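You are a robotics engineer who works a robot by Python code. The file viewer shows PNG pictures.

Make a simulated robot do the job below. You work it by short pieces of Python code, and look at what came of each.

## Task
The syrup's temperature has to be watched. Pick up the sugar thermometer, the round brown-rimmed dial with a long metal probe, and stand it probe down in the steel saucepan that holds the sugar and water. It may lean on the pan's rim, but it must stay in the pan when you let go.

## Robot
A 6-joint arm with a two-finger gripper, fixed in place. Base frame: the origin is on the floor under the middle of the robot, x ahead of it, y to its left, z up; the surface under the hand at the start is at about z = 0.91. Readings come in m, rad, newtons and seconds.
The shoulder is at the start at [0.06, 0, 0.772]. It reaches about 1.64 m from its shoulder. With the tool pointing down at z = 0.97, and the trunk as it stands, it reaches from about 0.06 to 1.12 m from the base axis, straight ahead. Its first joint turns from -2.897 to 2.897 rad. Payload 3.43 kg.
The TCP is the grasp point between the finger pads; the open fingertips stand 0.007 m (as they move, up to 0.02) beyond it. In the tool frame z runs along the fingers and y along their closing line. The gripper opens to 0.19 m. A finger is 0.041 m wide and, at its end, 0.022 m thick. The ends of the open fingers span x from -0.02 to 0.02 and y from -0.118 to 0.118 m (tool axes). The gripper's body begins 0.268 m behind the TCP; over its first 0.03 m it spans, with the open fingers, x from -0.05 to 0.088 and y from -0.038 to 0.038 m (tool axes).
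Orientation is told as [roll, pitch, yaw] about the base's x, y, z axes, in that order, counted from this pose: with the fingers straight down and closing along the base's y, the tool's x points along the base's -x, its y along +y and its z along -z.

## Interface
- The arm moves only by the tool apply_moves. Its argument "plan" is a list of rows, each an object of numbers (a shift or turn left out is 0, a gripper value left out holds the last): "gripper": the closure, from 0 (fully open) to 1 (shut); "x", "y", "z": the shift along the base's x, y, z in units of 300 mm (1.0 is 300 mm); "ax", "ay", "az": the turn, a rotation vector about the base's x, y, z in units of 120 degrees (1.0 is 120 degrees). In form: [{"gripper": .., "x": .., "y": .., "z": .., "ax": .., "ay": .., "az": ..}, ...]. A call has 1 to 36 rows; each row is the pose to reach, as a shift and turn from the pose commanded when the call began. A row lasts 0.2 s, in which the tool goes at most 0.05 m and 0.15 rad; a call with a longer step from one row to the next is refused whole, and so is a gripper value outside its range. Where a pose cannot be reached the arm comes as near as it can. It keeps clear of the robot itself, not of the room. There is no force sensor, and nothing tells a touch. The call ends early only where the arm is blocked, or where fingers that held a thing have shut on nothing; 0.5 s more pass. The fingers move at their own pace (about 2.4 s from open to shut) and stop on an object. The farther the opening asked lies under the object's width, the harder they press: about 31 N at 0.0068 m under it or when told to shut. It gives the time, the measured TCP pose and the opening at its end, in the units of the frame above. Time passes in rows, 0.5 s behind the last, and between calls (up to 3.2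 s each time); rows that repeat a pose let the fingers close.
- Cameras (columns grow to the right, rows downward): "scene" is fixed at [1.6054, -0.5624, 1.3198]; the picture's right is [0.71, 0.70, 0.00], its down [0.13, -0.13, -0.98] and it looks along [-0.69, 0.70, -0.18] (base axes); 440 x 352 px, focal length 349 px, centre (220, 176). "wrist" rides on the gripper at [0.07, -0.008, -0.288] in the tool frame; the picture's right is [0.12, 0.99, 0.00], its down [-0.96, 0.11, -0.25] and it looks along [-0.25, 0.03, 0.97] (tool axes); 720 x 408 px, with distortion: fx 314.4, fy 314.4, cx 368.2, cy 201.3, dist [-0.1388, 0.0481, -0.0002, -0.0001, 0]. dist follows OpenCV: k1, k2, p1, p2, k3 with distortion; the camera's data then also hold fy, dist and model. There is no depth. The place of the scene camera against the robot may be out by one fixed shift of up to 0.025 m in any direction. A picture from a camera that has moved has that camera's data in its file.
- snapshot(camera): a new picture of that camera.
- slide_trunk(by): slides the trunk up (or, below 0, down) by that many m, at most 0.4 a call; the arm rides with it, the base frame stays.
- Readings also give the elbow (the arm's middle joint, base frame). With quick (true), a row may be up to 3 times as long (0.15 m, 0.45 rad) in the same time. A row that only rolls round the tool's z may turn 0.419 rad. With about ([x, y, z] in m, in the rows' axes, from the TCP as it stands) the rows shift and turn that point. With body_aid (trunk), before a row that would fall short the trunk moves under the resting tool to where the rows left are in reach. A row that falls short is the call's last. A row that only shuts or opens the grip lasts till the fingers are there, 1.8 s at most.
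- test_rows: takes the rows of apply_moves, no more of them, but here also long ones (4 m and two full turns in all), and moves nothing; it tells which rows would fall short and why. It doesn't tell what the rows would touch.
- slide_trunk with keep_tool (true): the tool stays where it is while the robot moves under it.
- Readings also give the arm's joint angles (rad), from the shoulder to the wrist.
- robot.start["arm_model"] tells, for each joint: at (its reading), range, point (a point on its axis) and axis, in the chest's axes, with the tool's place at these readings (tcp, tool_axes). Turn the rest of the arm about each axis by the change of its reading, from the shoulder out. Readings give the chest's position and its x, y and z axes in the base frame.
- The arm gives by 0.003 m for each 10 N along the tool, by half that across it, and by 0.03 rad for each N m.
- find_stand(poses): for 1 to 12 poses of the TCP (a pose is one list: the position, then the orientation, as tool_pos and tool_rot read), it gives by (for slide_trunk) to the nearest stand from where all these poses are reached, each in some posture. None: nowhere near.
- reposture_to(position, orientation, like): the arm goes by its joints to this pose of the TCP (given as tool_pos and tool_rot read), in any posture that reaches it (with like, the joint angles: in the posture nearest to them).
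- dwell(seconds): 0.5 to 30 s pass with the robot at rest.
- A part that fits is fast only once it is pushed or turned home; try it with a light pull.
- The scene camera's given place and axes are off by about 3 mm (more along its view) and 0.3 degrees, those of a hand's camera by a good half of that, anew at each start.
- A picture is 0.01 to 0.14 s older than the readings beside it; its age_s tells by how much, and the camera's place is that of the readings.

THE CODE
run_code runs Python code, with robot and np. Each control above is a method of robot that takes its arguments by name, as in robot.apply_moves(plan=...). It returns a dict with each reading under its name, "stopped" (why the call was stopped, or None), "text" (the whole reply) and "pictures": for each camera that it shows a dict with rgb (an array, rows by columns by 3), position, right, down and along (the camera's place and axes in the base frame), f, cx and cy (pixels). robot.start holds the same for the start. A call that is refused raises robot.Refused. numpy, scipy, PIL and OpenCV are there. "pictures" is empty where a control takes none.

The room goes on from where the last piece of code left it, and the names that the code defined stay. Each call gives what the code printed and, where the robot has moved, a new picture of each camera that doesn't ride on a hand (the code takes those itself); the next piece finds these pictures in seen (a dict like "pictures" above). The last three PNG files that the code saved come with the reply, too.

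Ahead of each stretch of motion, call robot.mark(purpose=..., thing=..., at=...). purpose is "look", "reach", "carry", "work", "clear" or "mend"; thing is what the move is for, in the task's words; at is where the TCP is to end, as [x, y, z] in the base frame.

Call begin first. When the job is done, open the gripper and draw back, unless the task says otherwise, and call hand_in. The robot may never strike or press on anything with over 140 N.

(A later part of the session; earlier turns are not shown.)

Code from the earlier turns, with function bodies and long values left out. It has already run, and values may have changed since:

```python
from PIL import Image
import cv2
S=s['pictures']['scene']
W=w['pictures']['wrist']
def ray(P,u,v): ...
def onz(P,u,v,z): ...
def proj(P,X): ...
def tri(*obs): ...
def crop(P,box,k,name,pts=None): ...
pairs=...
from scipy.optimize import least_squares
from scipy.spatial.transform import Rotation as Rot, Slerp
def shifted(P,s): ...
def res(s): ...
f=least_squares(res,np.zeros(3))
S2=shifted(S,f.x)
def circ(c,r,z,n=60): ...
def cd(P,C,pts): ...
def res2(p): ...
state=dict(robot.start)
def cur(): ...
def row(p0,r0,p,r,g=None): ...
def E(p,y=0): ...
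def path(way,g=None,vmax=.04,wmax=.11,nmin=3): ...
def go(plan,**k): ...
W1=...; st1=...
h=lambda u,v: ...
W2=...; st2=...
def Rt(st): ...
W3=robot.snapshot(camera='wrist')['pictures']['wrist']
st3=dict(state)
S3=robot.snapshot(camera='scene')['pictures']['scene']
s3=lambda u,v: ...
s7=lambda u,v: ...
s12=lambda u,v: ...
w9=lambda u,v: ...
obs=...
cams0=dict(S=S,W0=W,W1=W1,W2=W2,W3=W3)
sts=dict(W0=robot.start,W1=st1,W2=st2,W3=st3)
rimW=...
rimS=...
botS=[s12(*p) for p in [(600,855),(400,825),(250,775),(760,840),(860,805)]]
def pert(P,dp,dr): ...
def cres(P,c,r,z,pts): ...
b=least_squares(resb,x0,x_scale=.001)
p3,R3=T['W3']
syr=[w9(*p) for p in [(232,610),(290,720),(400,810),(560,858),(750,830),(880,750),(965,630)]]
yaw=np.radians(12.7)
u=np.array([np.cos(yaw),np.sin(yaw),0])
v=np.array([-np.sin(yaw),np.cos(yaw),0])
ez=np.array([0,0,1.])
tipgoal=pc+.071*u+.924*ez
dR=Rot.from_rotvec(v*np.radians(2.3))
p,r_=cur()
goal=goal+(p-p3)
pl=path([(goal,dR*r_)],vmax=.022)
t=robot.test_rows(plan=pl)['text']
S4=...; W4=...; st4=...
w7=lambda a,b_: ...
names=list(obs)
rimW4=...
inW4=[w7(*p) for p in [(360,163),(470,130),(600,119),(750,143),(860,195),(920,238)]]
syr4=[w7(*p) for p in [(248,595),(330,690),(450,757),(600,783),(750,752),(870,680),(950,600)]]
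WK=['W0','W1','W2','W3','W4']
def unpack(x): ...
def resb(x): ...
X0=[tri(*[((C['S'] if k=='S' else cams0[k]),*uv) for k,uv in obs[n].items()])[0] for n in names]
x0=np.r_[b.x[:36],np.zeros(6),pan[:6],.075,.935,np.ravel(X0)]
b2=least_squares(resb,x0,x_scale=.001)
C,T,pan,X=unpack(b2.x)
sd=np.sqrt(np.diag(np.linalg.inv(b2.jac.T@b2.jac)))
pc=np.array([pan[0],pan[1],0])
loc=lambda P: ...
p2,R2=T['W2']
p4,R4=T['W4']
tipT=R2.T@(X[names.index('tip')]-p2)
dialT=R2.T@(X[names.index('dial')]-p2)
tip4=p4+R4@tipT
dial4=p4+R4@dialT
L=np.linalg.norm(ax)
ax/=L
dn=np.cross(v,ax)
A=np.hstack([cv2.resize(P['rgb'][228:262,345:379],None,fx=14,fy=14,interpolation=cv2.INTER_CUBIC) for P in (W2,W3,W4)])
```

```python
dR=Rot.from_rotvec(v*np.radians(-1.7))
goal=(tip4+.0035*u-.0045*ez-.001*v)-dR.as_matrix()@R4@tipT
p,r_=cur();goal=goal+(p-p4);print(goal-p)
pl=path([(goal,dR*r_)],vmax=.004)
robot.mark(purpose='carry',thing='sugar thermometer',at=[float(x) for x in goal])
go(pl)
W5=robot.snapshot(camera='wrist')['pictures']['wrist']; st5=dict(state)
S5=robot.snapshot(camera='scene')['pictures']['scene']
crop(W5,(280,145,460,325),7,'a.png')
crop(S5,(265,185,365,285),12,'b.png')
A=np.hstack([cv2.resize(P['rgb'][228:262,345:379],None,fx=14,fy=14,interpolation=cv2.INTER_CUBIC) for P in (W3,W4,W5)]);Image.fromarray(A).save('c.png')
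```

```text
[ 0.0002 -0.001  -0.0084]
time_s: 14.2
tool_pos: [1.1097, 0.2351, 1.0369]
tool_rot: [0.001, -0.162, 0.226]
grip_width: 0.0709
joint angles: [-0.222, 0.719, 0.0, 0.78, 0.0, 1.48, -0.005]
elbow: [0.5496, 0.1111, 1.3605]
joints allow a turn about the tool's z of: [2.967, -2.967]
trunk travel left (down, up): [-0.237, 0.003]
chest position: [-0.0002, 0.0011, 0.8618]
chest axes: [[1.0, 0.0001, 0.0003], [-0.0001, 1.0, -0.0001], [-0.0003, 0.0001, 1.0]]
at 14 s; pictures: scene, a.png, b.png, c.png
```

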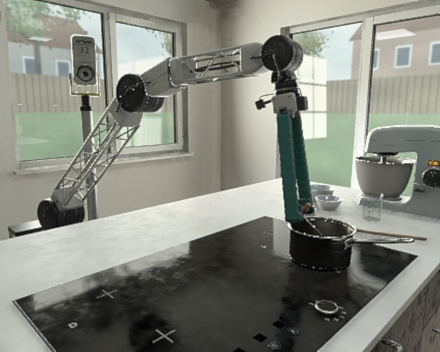

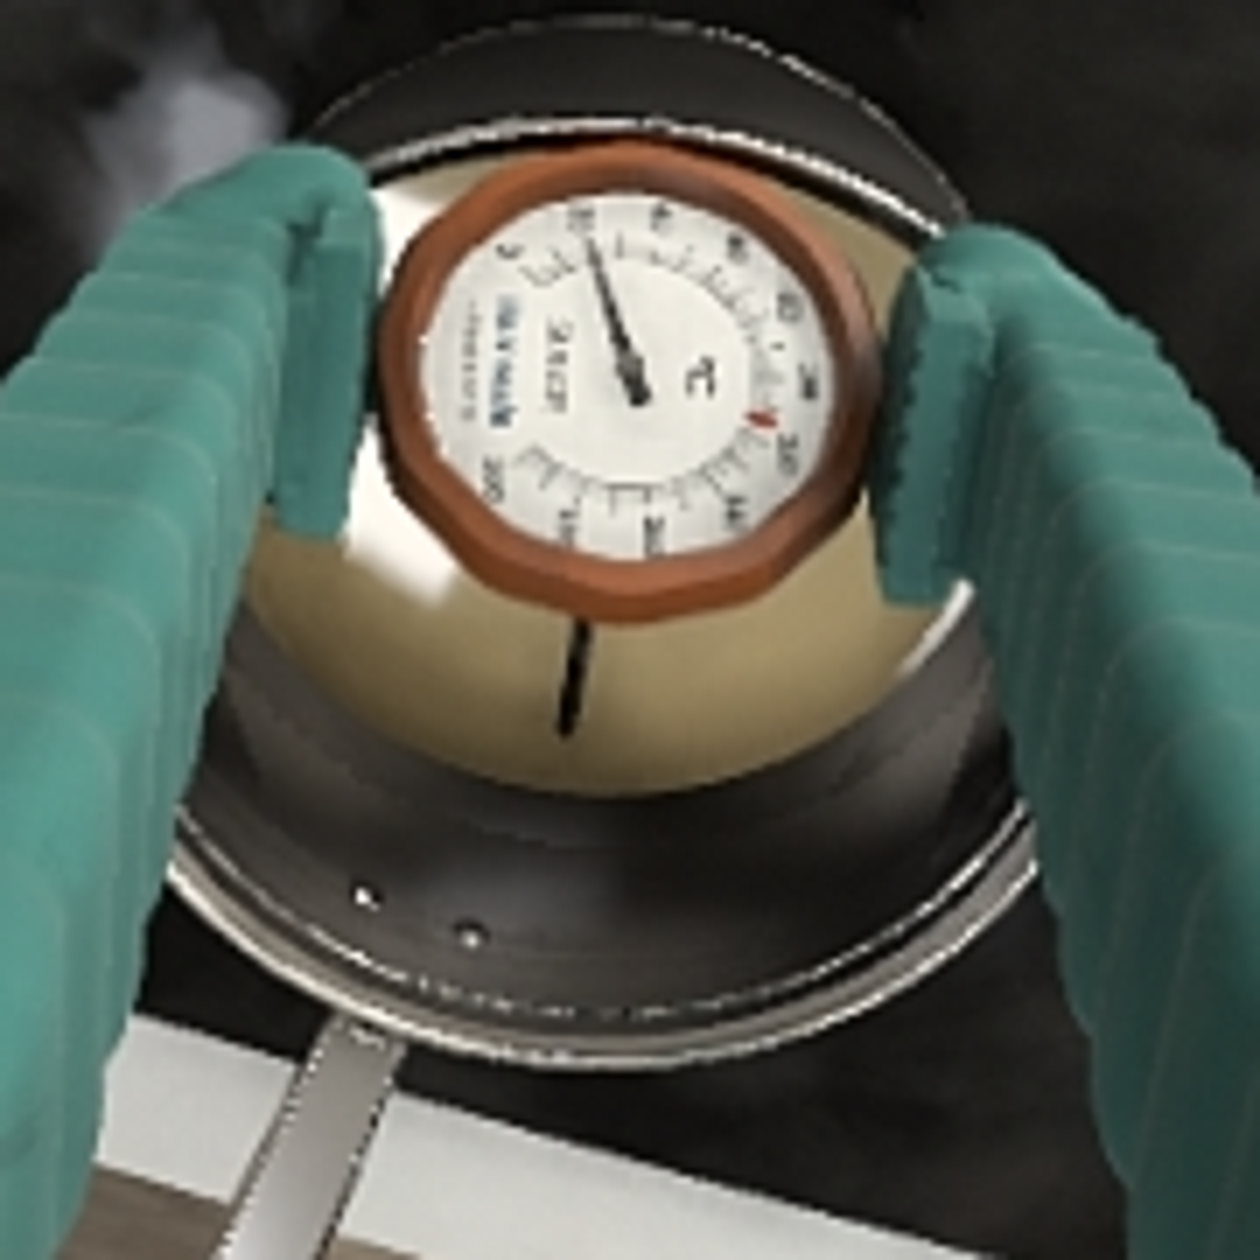

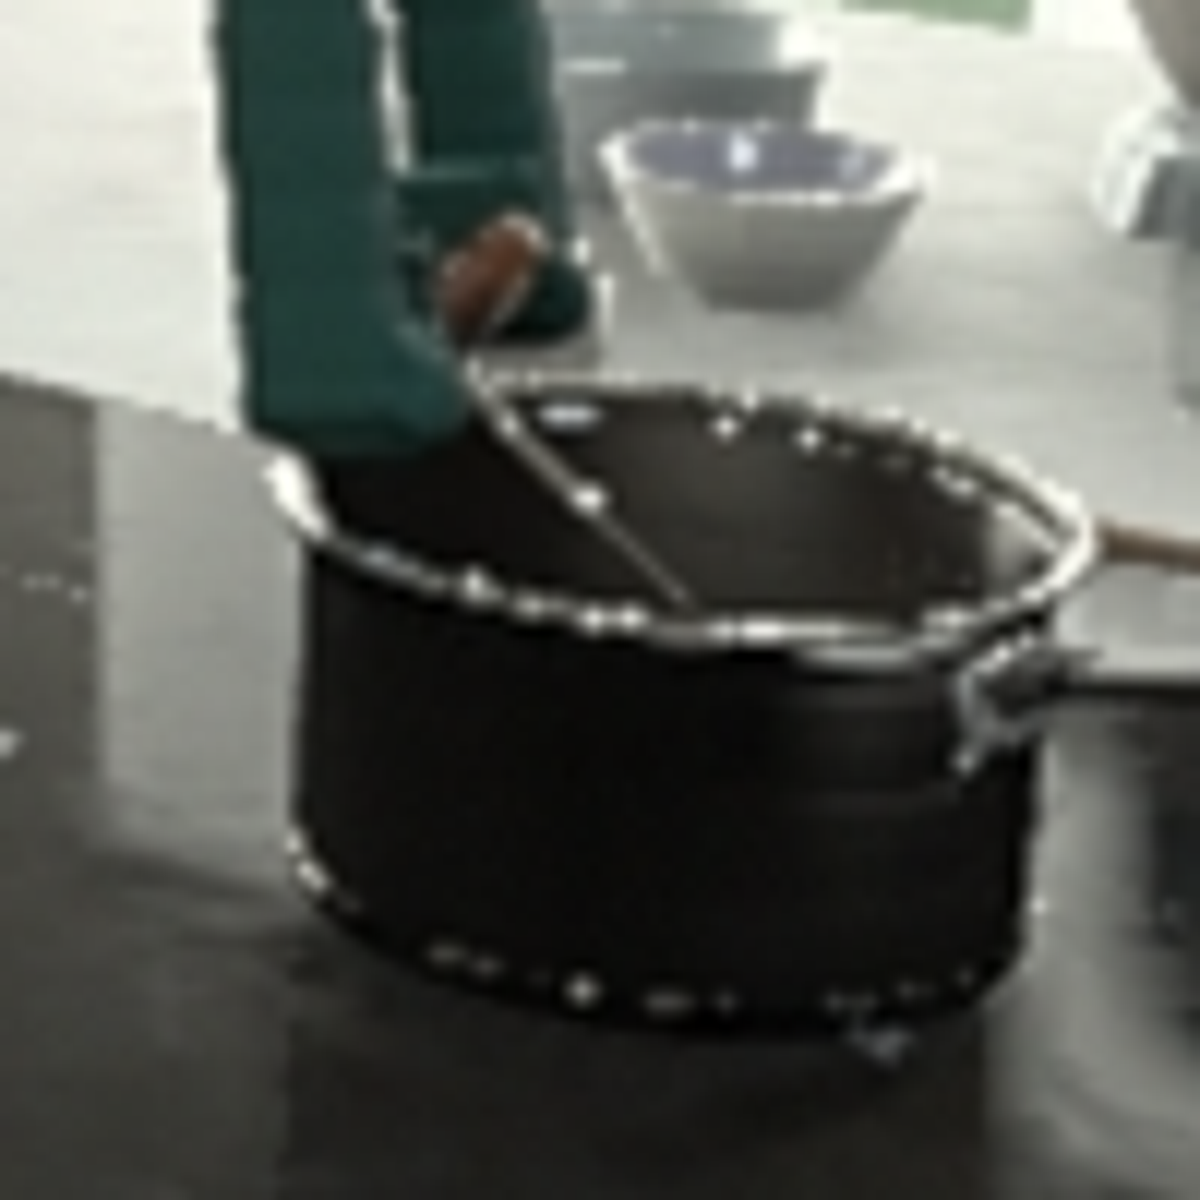

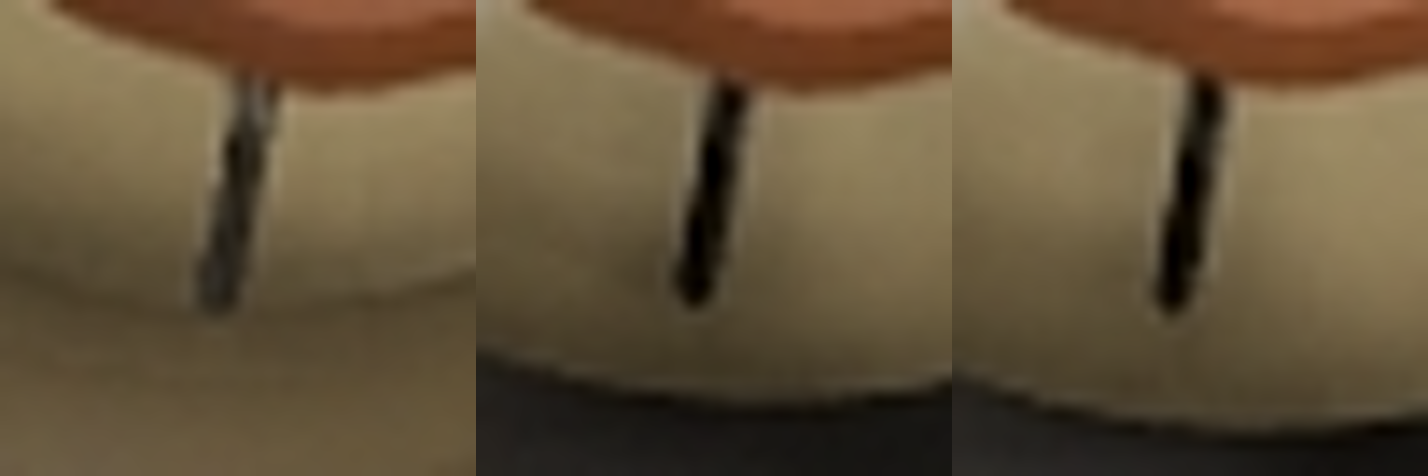

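```python
A=np.vstack([cv2.resize(((P['rgb'][210:278,280:425]/255.)**.7*255).astype(np.uint8),None,fx=7,fy=7,interpolation=cv2.INTER_CUBIC) for P in (S3,S4,S5)]);Image.fromarray(A).save('a.png')
Image.fromarray(W5['rgb']).resize((1440,816),Image.BICUBIC).save('w.png')
def track(Pa,Pb,pts,win=15):
    ga=cv2.cvtColor(Pa['rgb'],cv2.COLOR_RGB2GRAY);gb=cv2.cvtColor(Pb['rgb'],cv2.COLOR_RGB2GRAY)
    q,s_,e=cv2.calcOpticalFlowPyrLK(ga,gb,np.float32(pts).reshape(-1,1,2),None,winSize=(win,win),maxLevel=2)
    return q.reshape(-1,2)
pts=np.array([h(39,130),h(950.5,128),h(762,163),h(68,348),h(143,371),h(210,395),h(278,418),h(414,434),h(1268,14)])
q=track(W4,W5,pts,21);print(q-pts)
Xs=np.array([onz(C['W4'],*p,pan[4]) for p in pts])
x=b2.x;R=Rt(st5);tp=np.array(st5['tool_pos'])
mk=lambda n:pert(W5,R@x[6:9]+n[:3]+np.cross(n[3:],W5['position']-tp),R@x[9:12]+n[3:])
n5=least_squares(lambda n:np.r_[n[:3]/.001,n[3:]/.003,((proj(mk(n),Xs)-q)/.15).ravel()],np.zeros(6),x_scale=.001);print(n5.x,n5.cost)
C5=mk(n5.x);p5=tp+n5.x[:3];R5=Rot.from_rotvec(n5.x[3:]).as_matrix()@R
print('tcp',loc(p5),'tip',loc(p5+R5@tipT),'dial',loc(p5+R5@dialT),np.degrees(Rot.from_matrix(R5@R4.T).as_rotvec()@v))
rimW5=[w7(*p) for p in [(166,868),(270,968),(420,1045),(600,1071),(760,1048),(900,980),(1036,860),(372,165),(470,128),(600,115),(750,138),(860,185),(935,232)]]
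syr5=[w7(*p) for p in [(246,598),(330,703),(450,772),(600,799),(750,770),(870,700),(965,605)]]
def pres(m):
    Rm=Rot.from_rotvec(v*m[2]).as_matrix();piv=pc+.07*u+pan[4]*ez
    # move the camera inversely
    Q=dict(C5);Q['position']=Rm.T@(C5['position']-m[0]*u-m[1]*v-piv)+piv
    for k in('right','down','along'):Q[k]=Rm.T@C5[k]
    return np.r_[cres(Q,pan[:2],pan[2],pan[3],rimW5),cres(Q,pan[:2],pan[6],pan[7],syr5),3*(proj(Q,Xh)[0]-qh)]
ph=h(594,738);qh=track(W4,W5,[ph],13)[0];Xh=onz(C['W4'],*ph,1.032);print(qh-ph)
m=least_squares(pres,np.zeros(3),x_scale=.001);print(m.x,m.fun)
```

```text
[[ -7.0745  -2.8701]
 [  4.4889  -1.8222]
 [  1.9134  -1.5664]
 [ -2.6105  -0.8245]
 [ -1.7516  -0.7007]
 [ -1.168   -0.6355]
 [ -0.8069  -0.593 ]
 [ -0.2279  -0.3691]
 [ 12.0858 -14.3377]]
[ 0.001   0.0022 -0.0013 -0.0027  0.0055 -0.0069] 841.9341747458235
tcp [-0.0578 -0.0024  1.0356] tip [ 0.073  -0.0012  0.9174] dial [-0.0556  0.      1.0324] -1.1428730212828833
[0.6604 0.964 ]
[ 0.0028 -0.0012  0.0209] [-2.6629 -1.4032 -0.2088 -0.0927 -0.2721 -1.4027 -1.4689 -2.0974 -0.514
  0.155   0.3021 -0.1635 -0.2499 -0.3823  0.788   1.1715  1.2168  0.5347
 -0.0475  1.1761  0.771   0.6298]
at 14 s; pictures: a.png, w.png
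```

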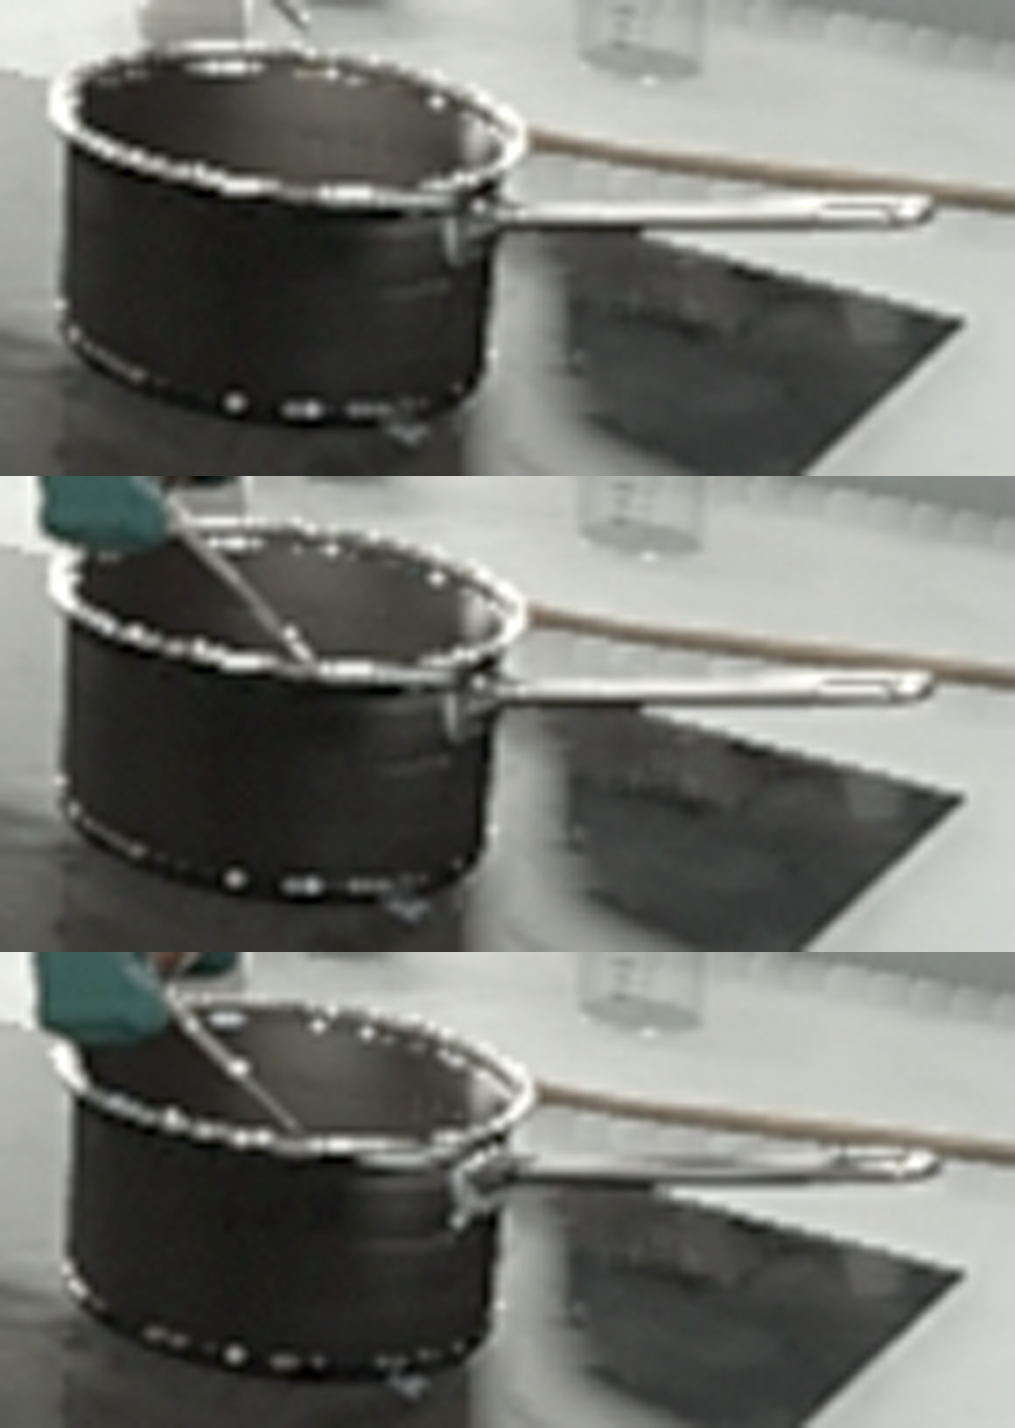

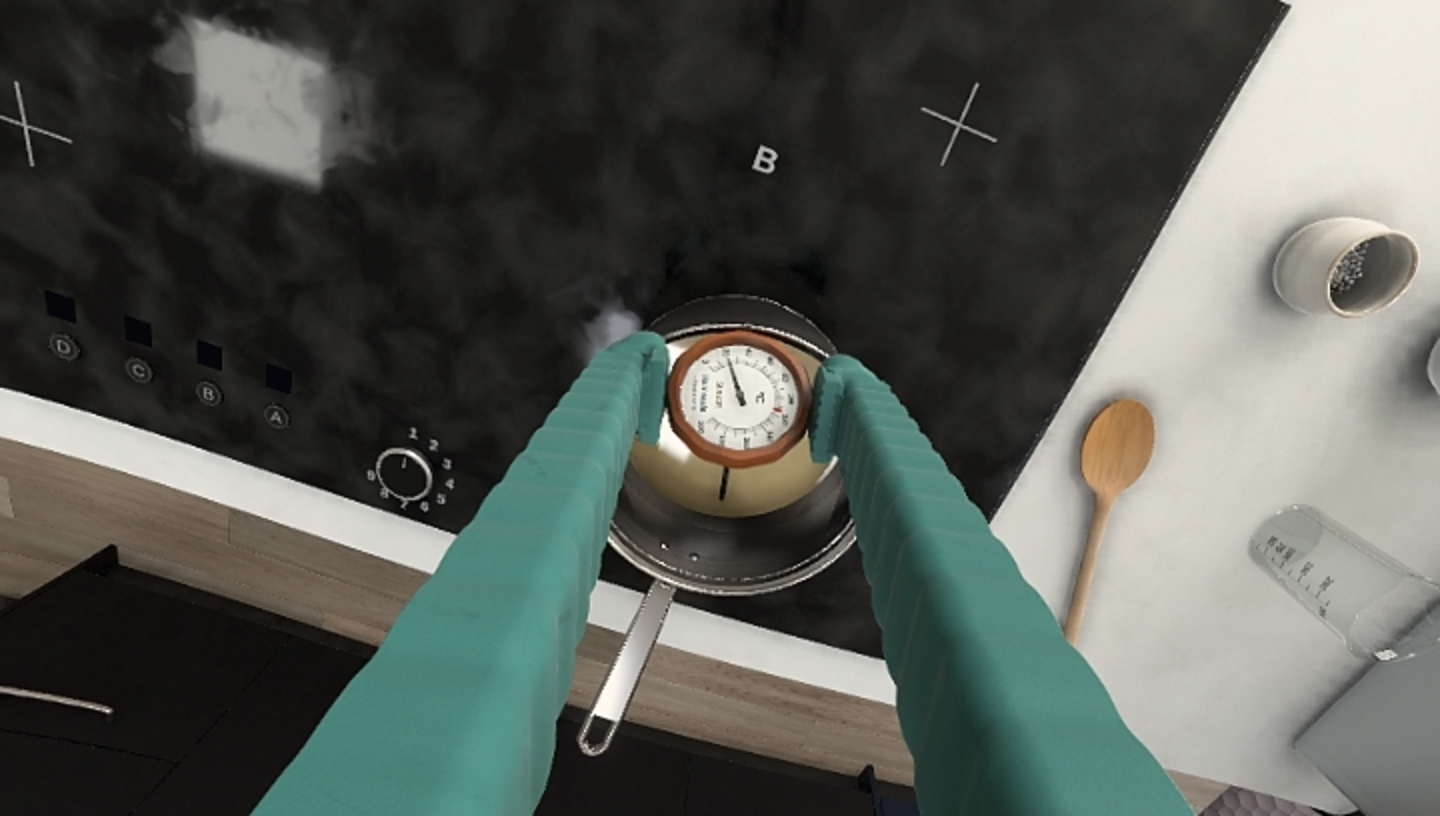

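```python
Xs2,q2=Xs[:-1],q[:-1]
n5=least_squares(lambda n:np.r_[n[:3]/.001,n[3:]/.003,((proj(mk(n),Xs2)-q2)/.15).ravel()],np.zeros(6),x_scale=.001);print(n5.x,n5.cost)
C5=mk(n5.x);p5=tp+n5.x[:3];R5=Rot.from_rotvec(n5.x[3:]).as_matrix()@R
m=least_squares(pres,np.zeros(3),x_scale=.001);print('pan shift, tilt',m.x,m.fun)
Rm=Rot.from_rotvec(v*m.x[2]).as_matrix();piv=pc+.07*u+pan[4]*ez
inpan=lambda P:loc(Rm.T@(P-m.x[0]*u-m.x[1]*v-piv)+piv)
tip5=p5+R5@tipT;dial5=p5+R5@dialT;ax=(tip5-dial5)/L;dn=np.cross(v,ax)
print('tcp',loc(p5),np.degrees(Rot.from_matrix(R5@R4.T).as_rotvec()@v))
print('tip',inpan(tip5),'dial',inpan(dial5),'edge',inpan(dial5+.036*dn+.005*ax),inpan(dial5+.036*dn-.005*ax))
crop(W5,(335,150,405,190),18,'a.png')
crop(W,(415,172,462,200),26,'b.png')
```

```text
[-0.0017  0.0005  0.0002  0.0015  0.0039  0.0011] 3.2059250926250877
pan shift, tilt [ 0.0019 -0.0007  0.0094] [-1.8087 -0.8284  0.1134  0.0475 -0.2279 -1.4166 -1.5475 -1.4202 -0.0634
  0.3493  0.2553 -0.3539 -0.5139 -0.0161  0.825   0.961   0.852   0.1281
 -0.4105  0.9168 -0.1323  0.377 ]
tcp [-0.0609 -0.0035  1.0371] -1.283405567452007
tip [ 0.0682 -0.0001  0.9191] dial [-0.0617 -0.0004  1.0326] edge [-0.0816 -0.0003  1.0022] [-0.0891 -0.0004  1.0088]
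at 14 s; pictures: a.png, b.png
```

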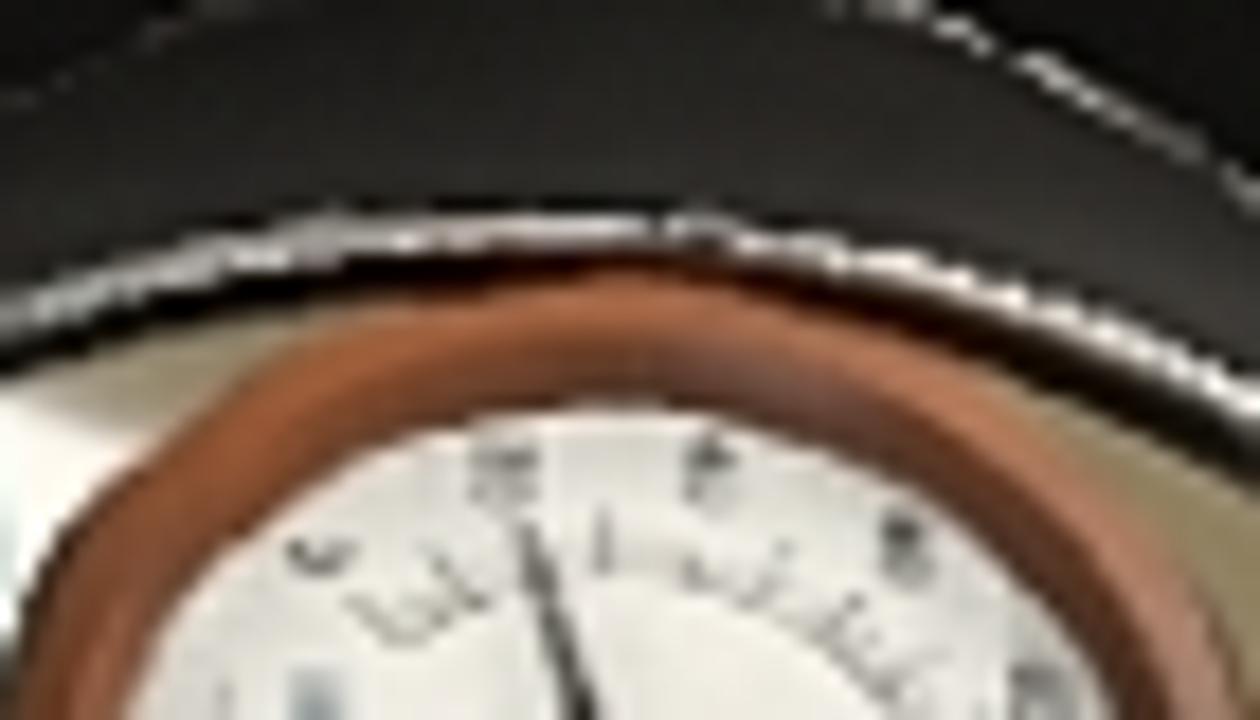

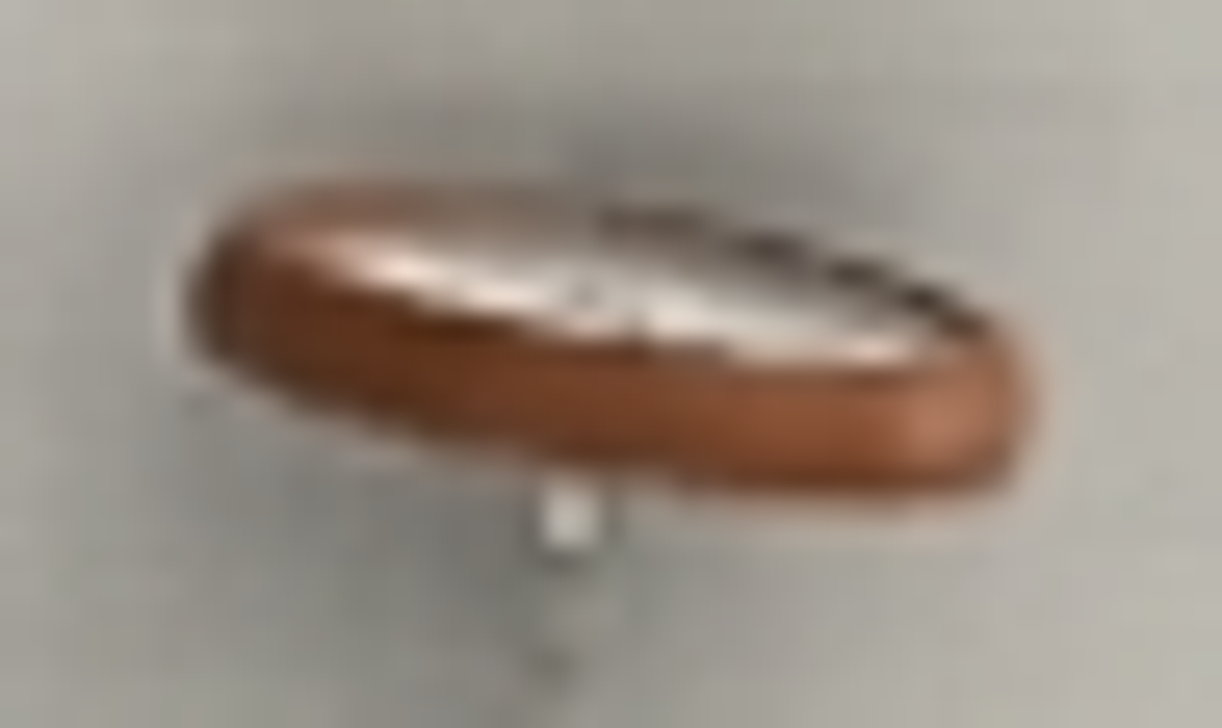

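```python
p,r_=cur()
robot.mark(purpose='clear',thing='sugar thermometer',at=[float(x) for x in p])
go([dict(gripper=g_) for g_ in (.64,.62,.60,.57,.50)])
W6=robot.snapshot(camera='wrist')['pictures']['wrist']; st6=dict(state)
S6=robot.snapshot(camera='scene')['pictures']['scene']
crop(W6,(280,135,460,315),7,'a.png')
crop(S6,(265,185,365,285),12,'b.png')
```

```text
time_s: 16.3
tool_pos: [1.1118, 0.2348, 1.0376]
tool_rot: [0.0, -0.16, 0.227]
grip_width: 0.095
joint angles: [-0.22, 0.723, 0.0, 0.777, 0.002, 1.482, -0.007]
elbow: [0.5533, 0.1069, 1.3613]
joints allow a turn about the tool's z of: [2.967, -2.967]
trunk travel left (down, up): [-0.237, 0.003]
chest position: [0.0001, 0.0012, 0.8617]
chest axes: [[1.0, 0.0, -0.0002], [0.0, 1.0, -0.0002], [0.0002, 0.0002, 1.0]]
at 16 s; pictures: scene, a.png, b.png
```

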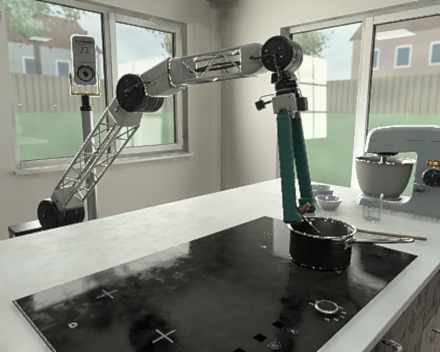

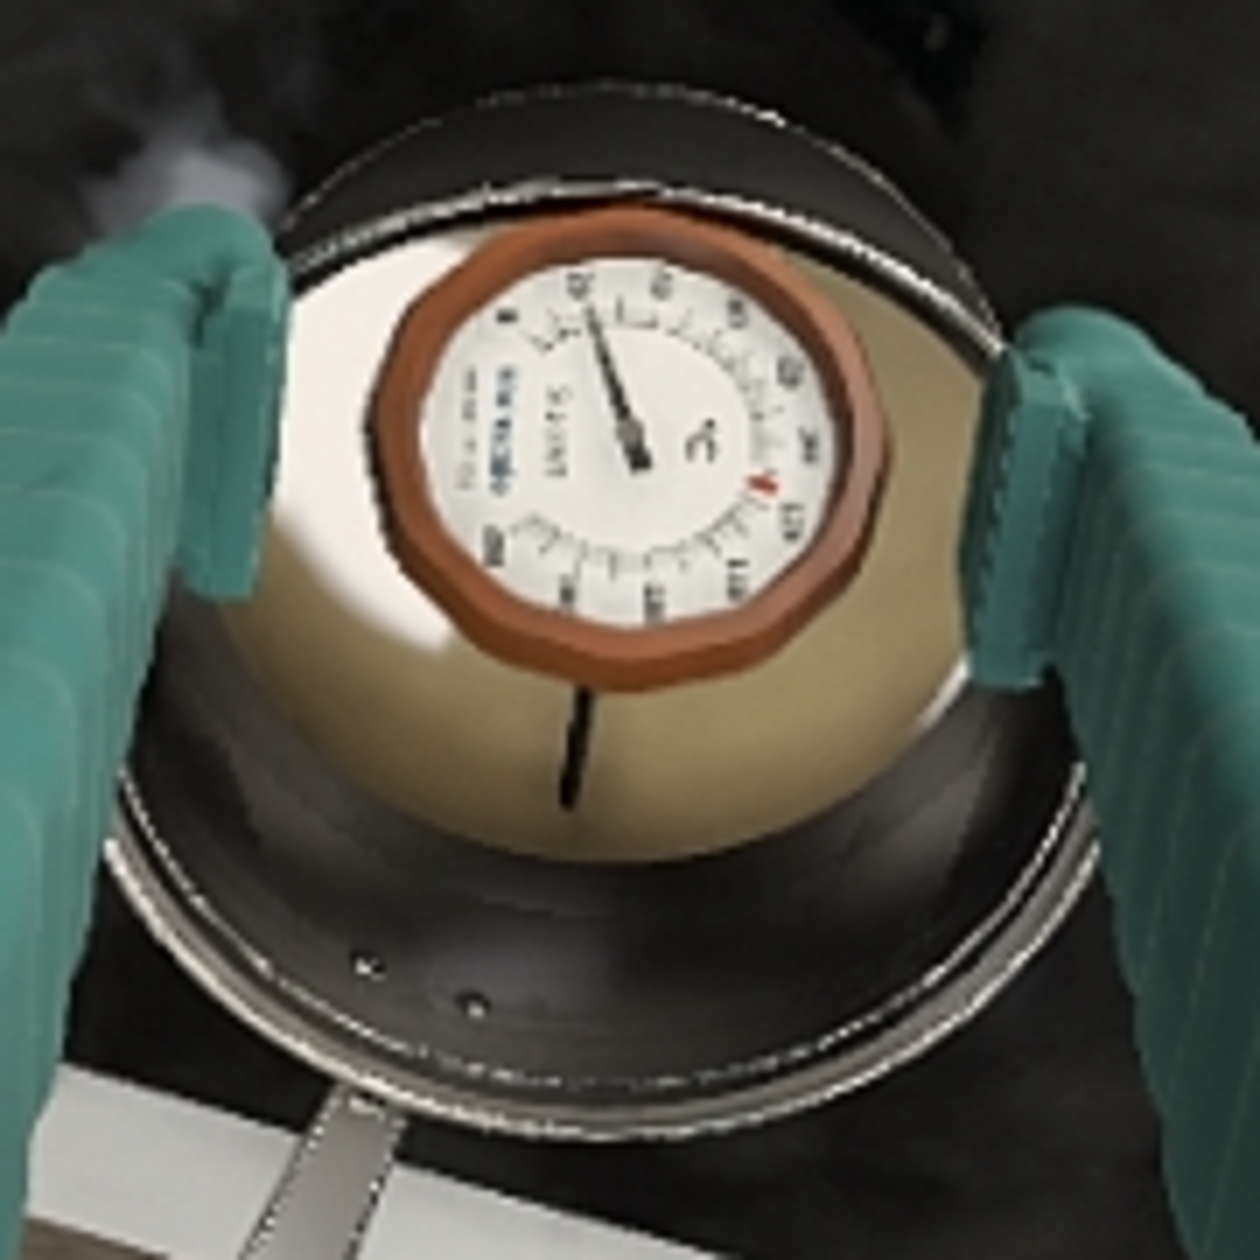

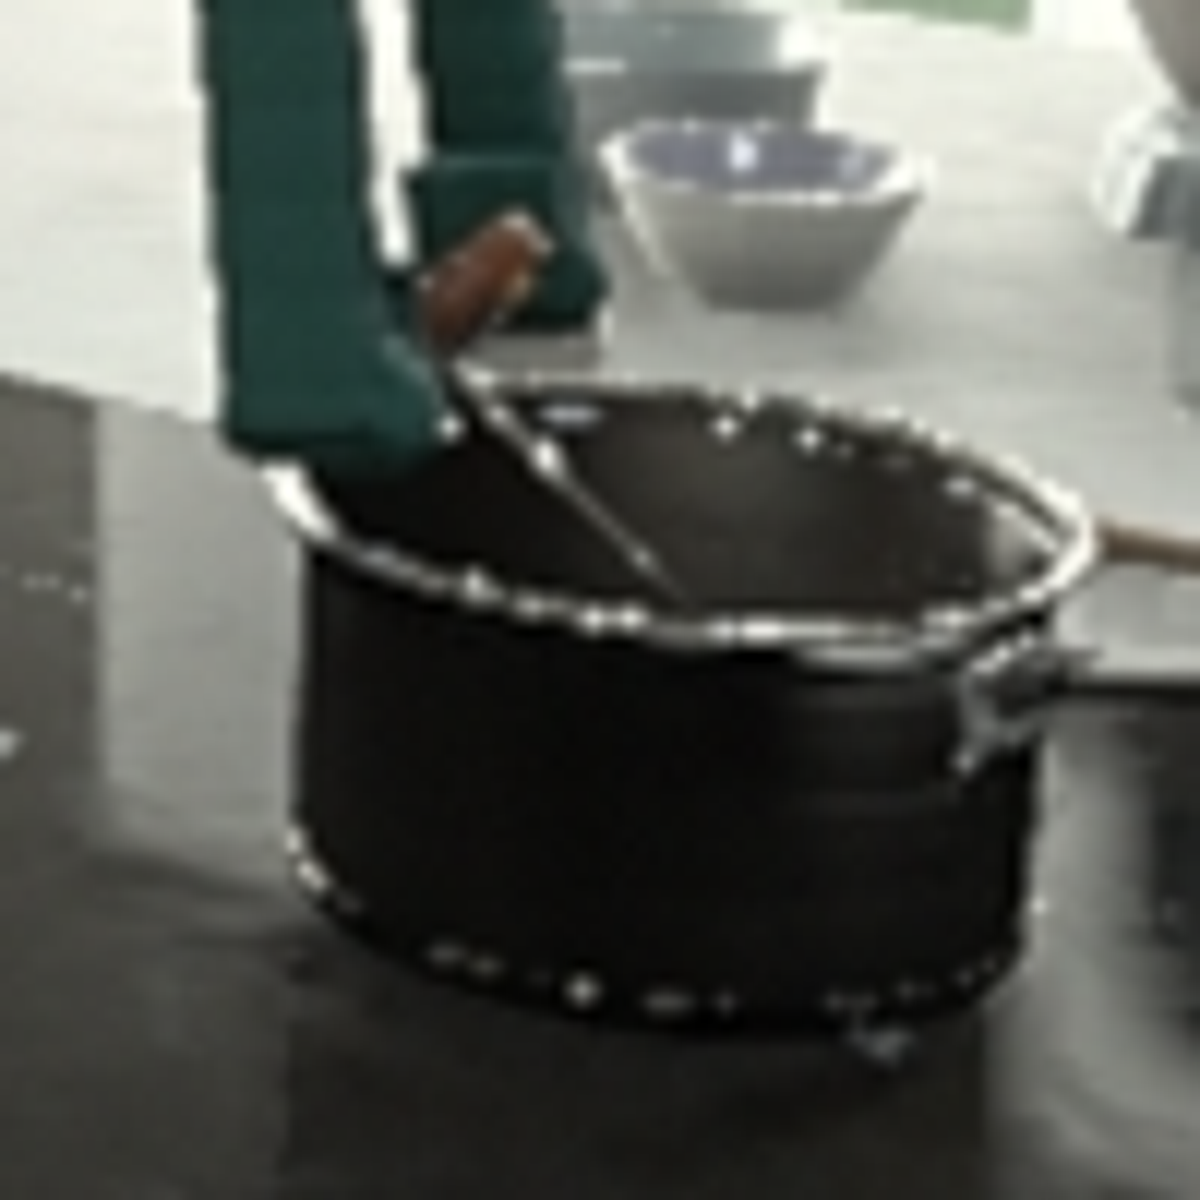

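```python
p,r_=cur();end=p-.10*u+.17*ez
pl=path([(p-.025*u+.07*ez,E(-12,12.7)),(end,E(-18,12.7))],vmax=.04)
for i,rw in enumerate(pl): rw['gripper']=float(max(0,.5-.5*(i+1)/len(pl)))
t=robot.test_rows(plan=pl)['text'];print(len(pl),t)
if 'short:' not in t:
    robot.mark(purpose='clear',thing='sugar thermometer',at=[float(x) for x in end])
    go(pl)
    W7=robot.snapshot(camera='wrist')['pictures']['wrist']
    S7=robot.snapshot(camera='scene')['pictures']['scene']
    Image.fromarray(W7['rgb']).resize((1440,816),Image.BICUBIC).save('w.png')
    crop(S7,(265,185,365,285),12,'b.png')
```

```text
7 every row is in reach
time_s: 18.2
tool_pos: [1.0133, 0.2152, 1.2056]
tool_rot: [0.002, -0.315, 0.216]
grip_width: 0.1899
joint angles: [-0.222, 0.445, 0.0, 0.984, 0.0, 1.395, 0.003]
elbow: [0.398, 0.0723, 1.4813]
joints allow a turn about the tool's z of: [2.967, -2.967]
trunk travel left (down, up): [-0.237, 0.003]
chest position: [0.0002, 0.0012, 0.8617]
chest axes: [[1.0, 0.0, -0.0001], [0.0, 1.0, -0.0001], [0.0001, 0.0001, 1.0]]
at 18 s; pictures: scene, w.png, b.png
```

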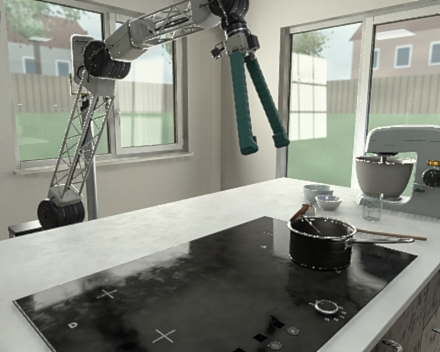

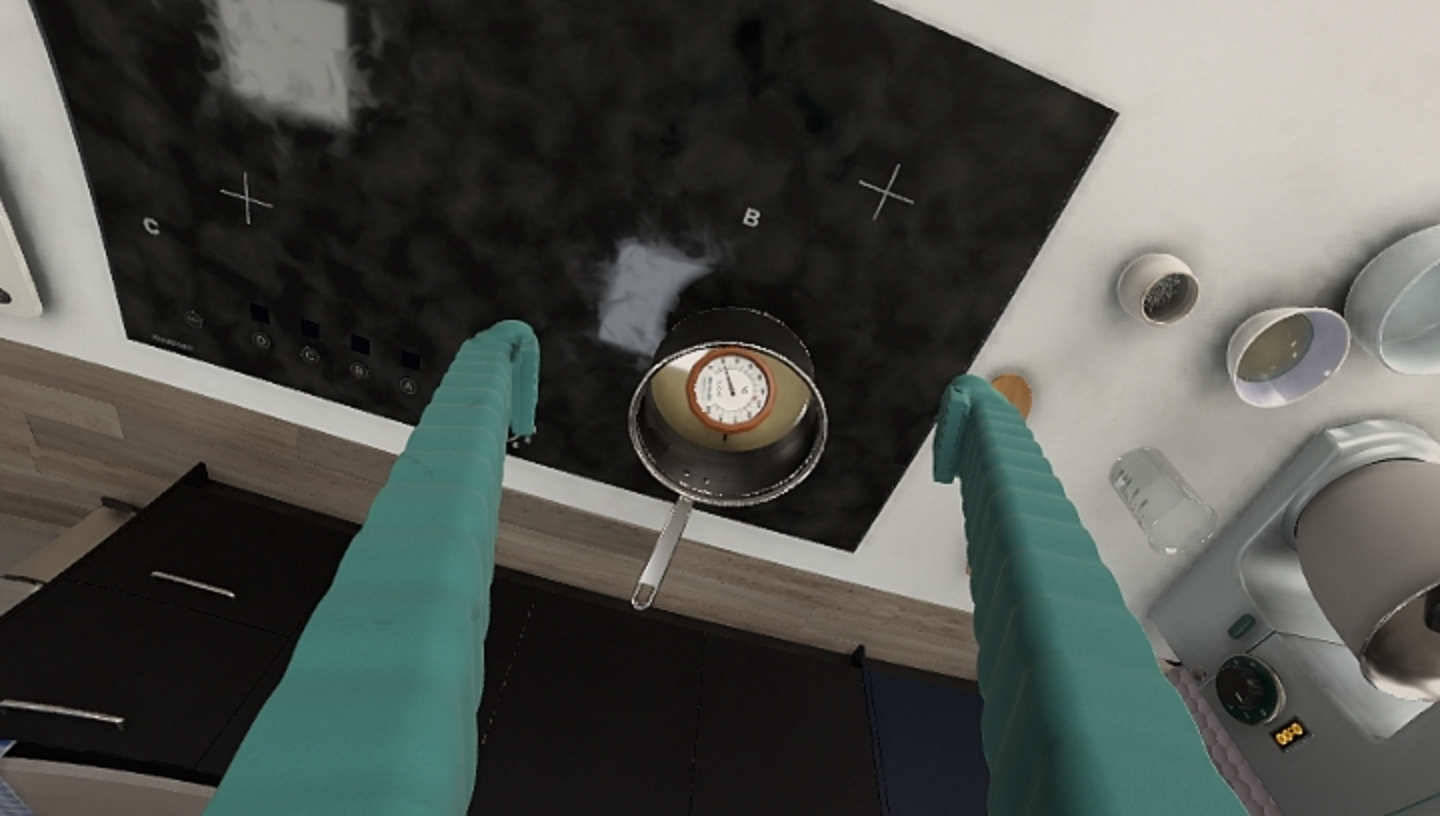

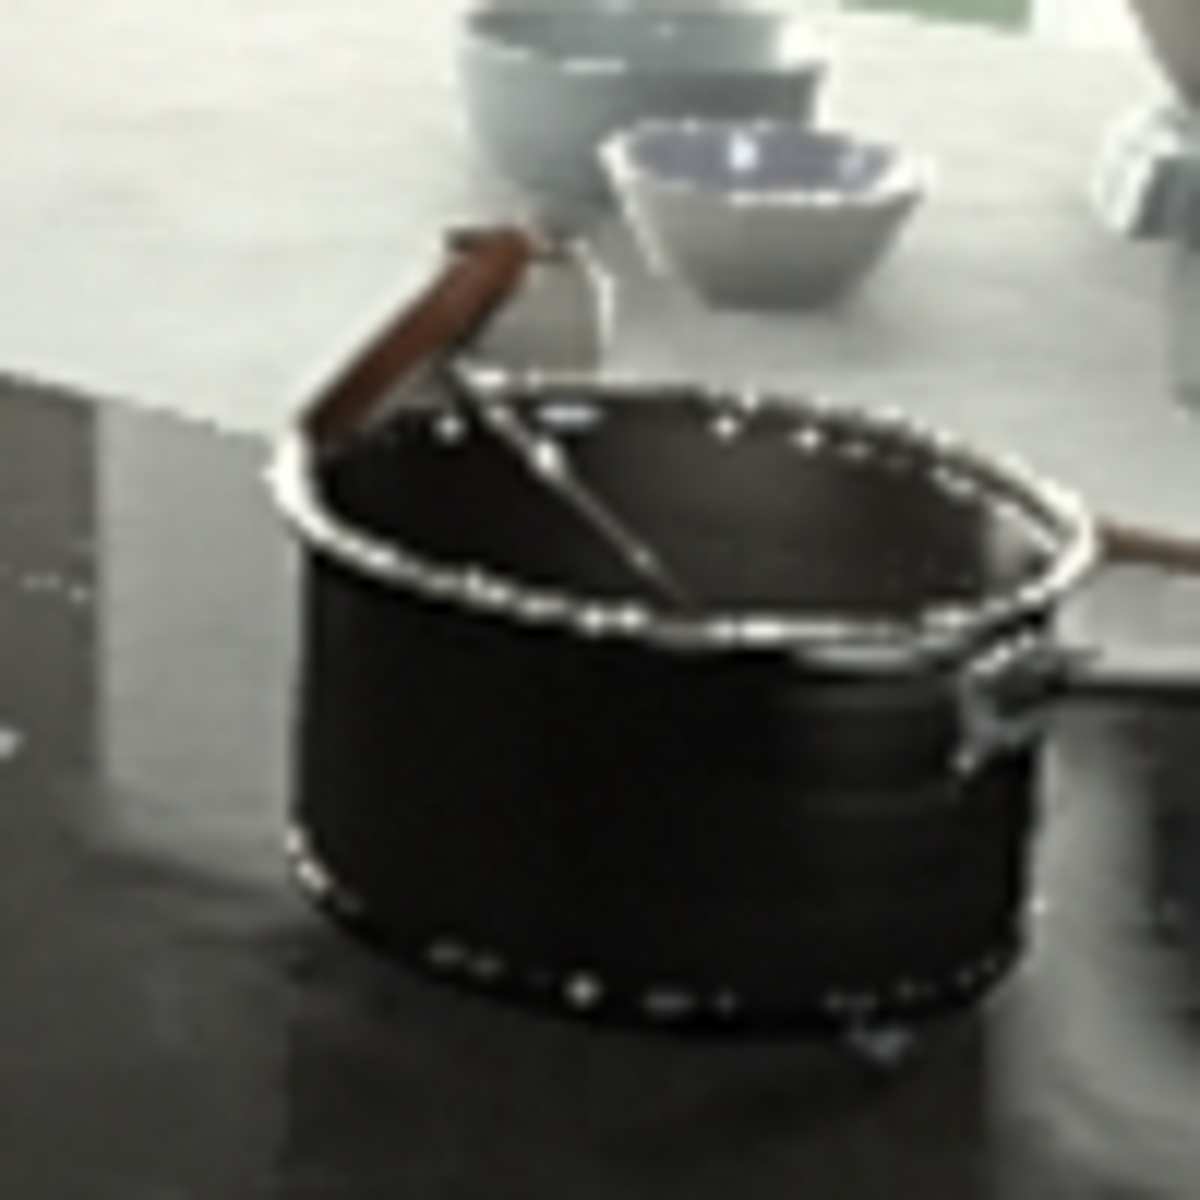

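Request:
hand_in()

```text
Handed in.
```

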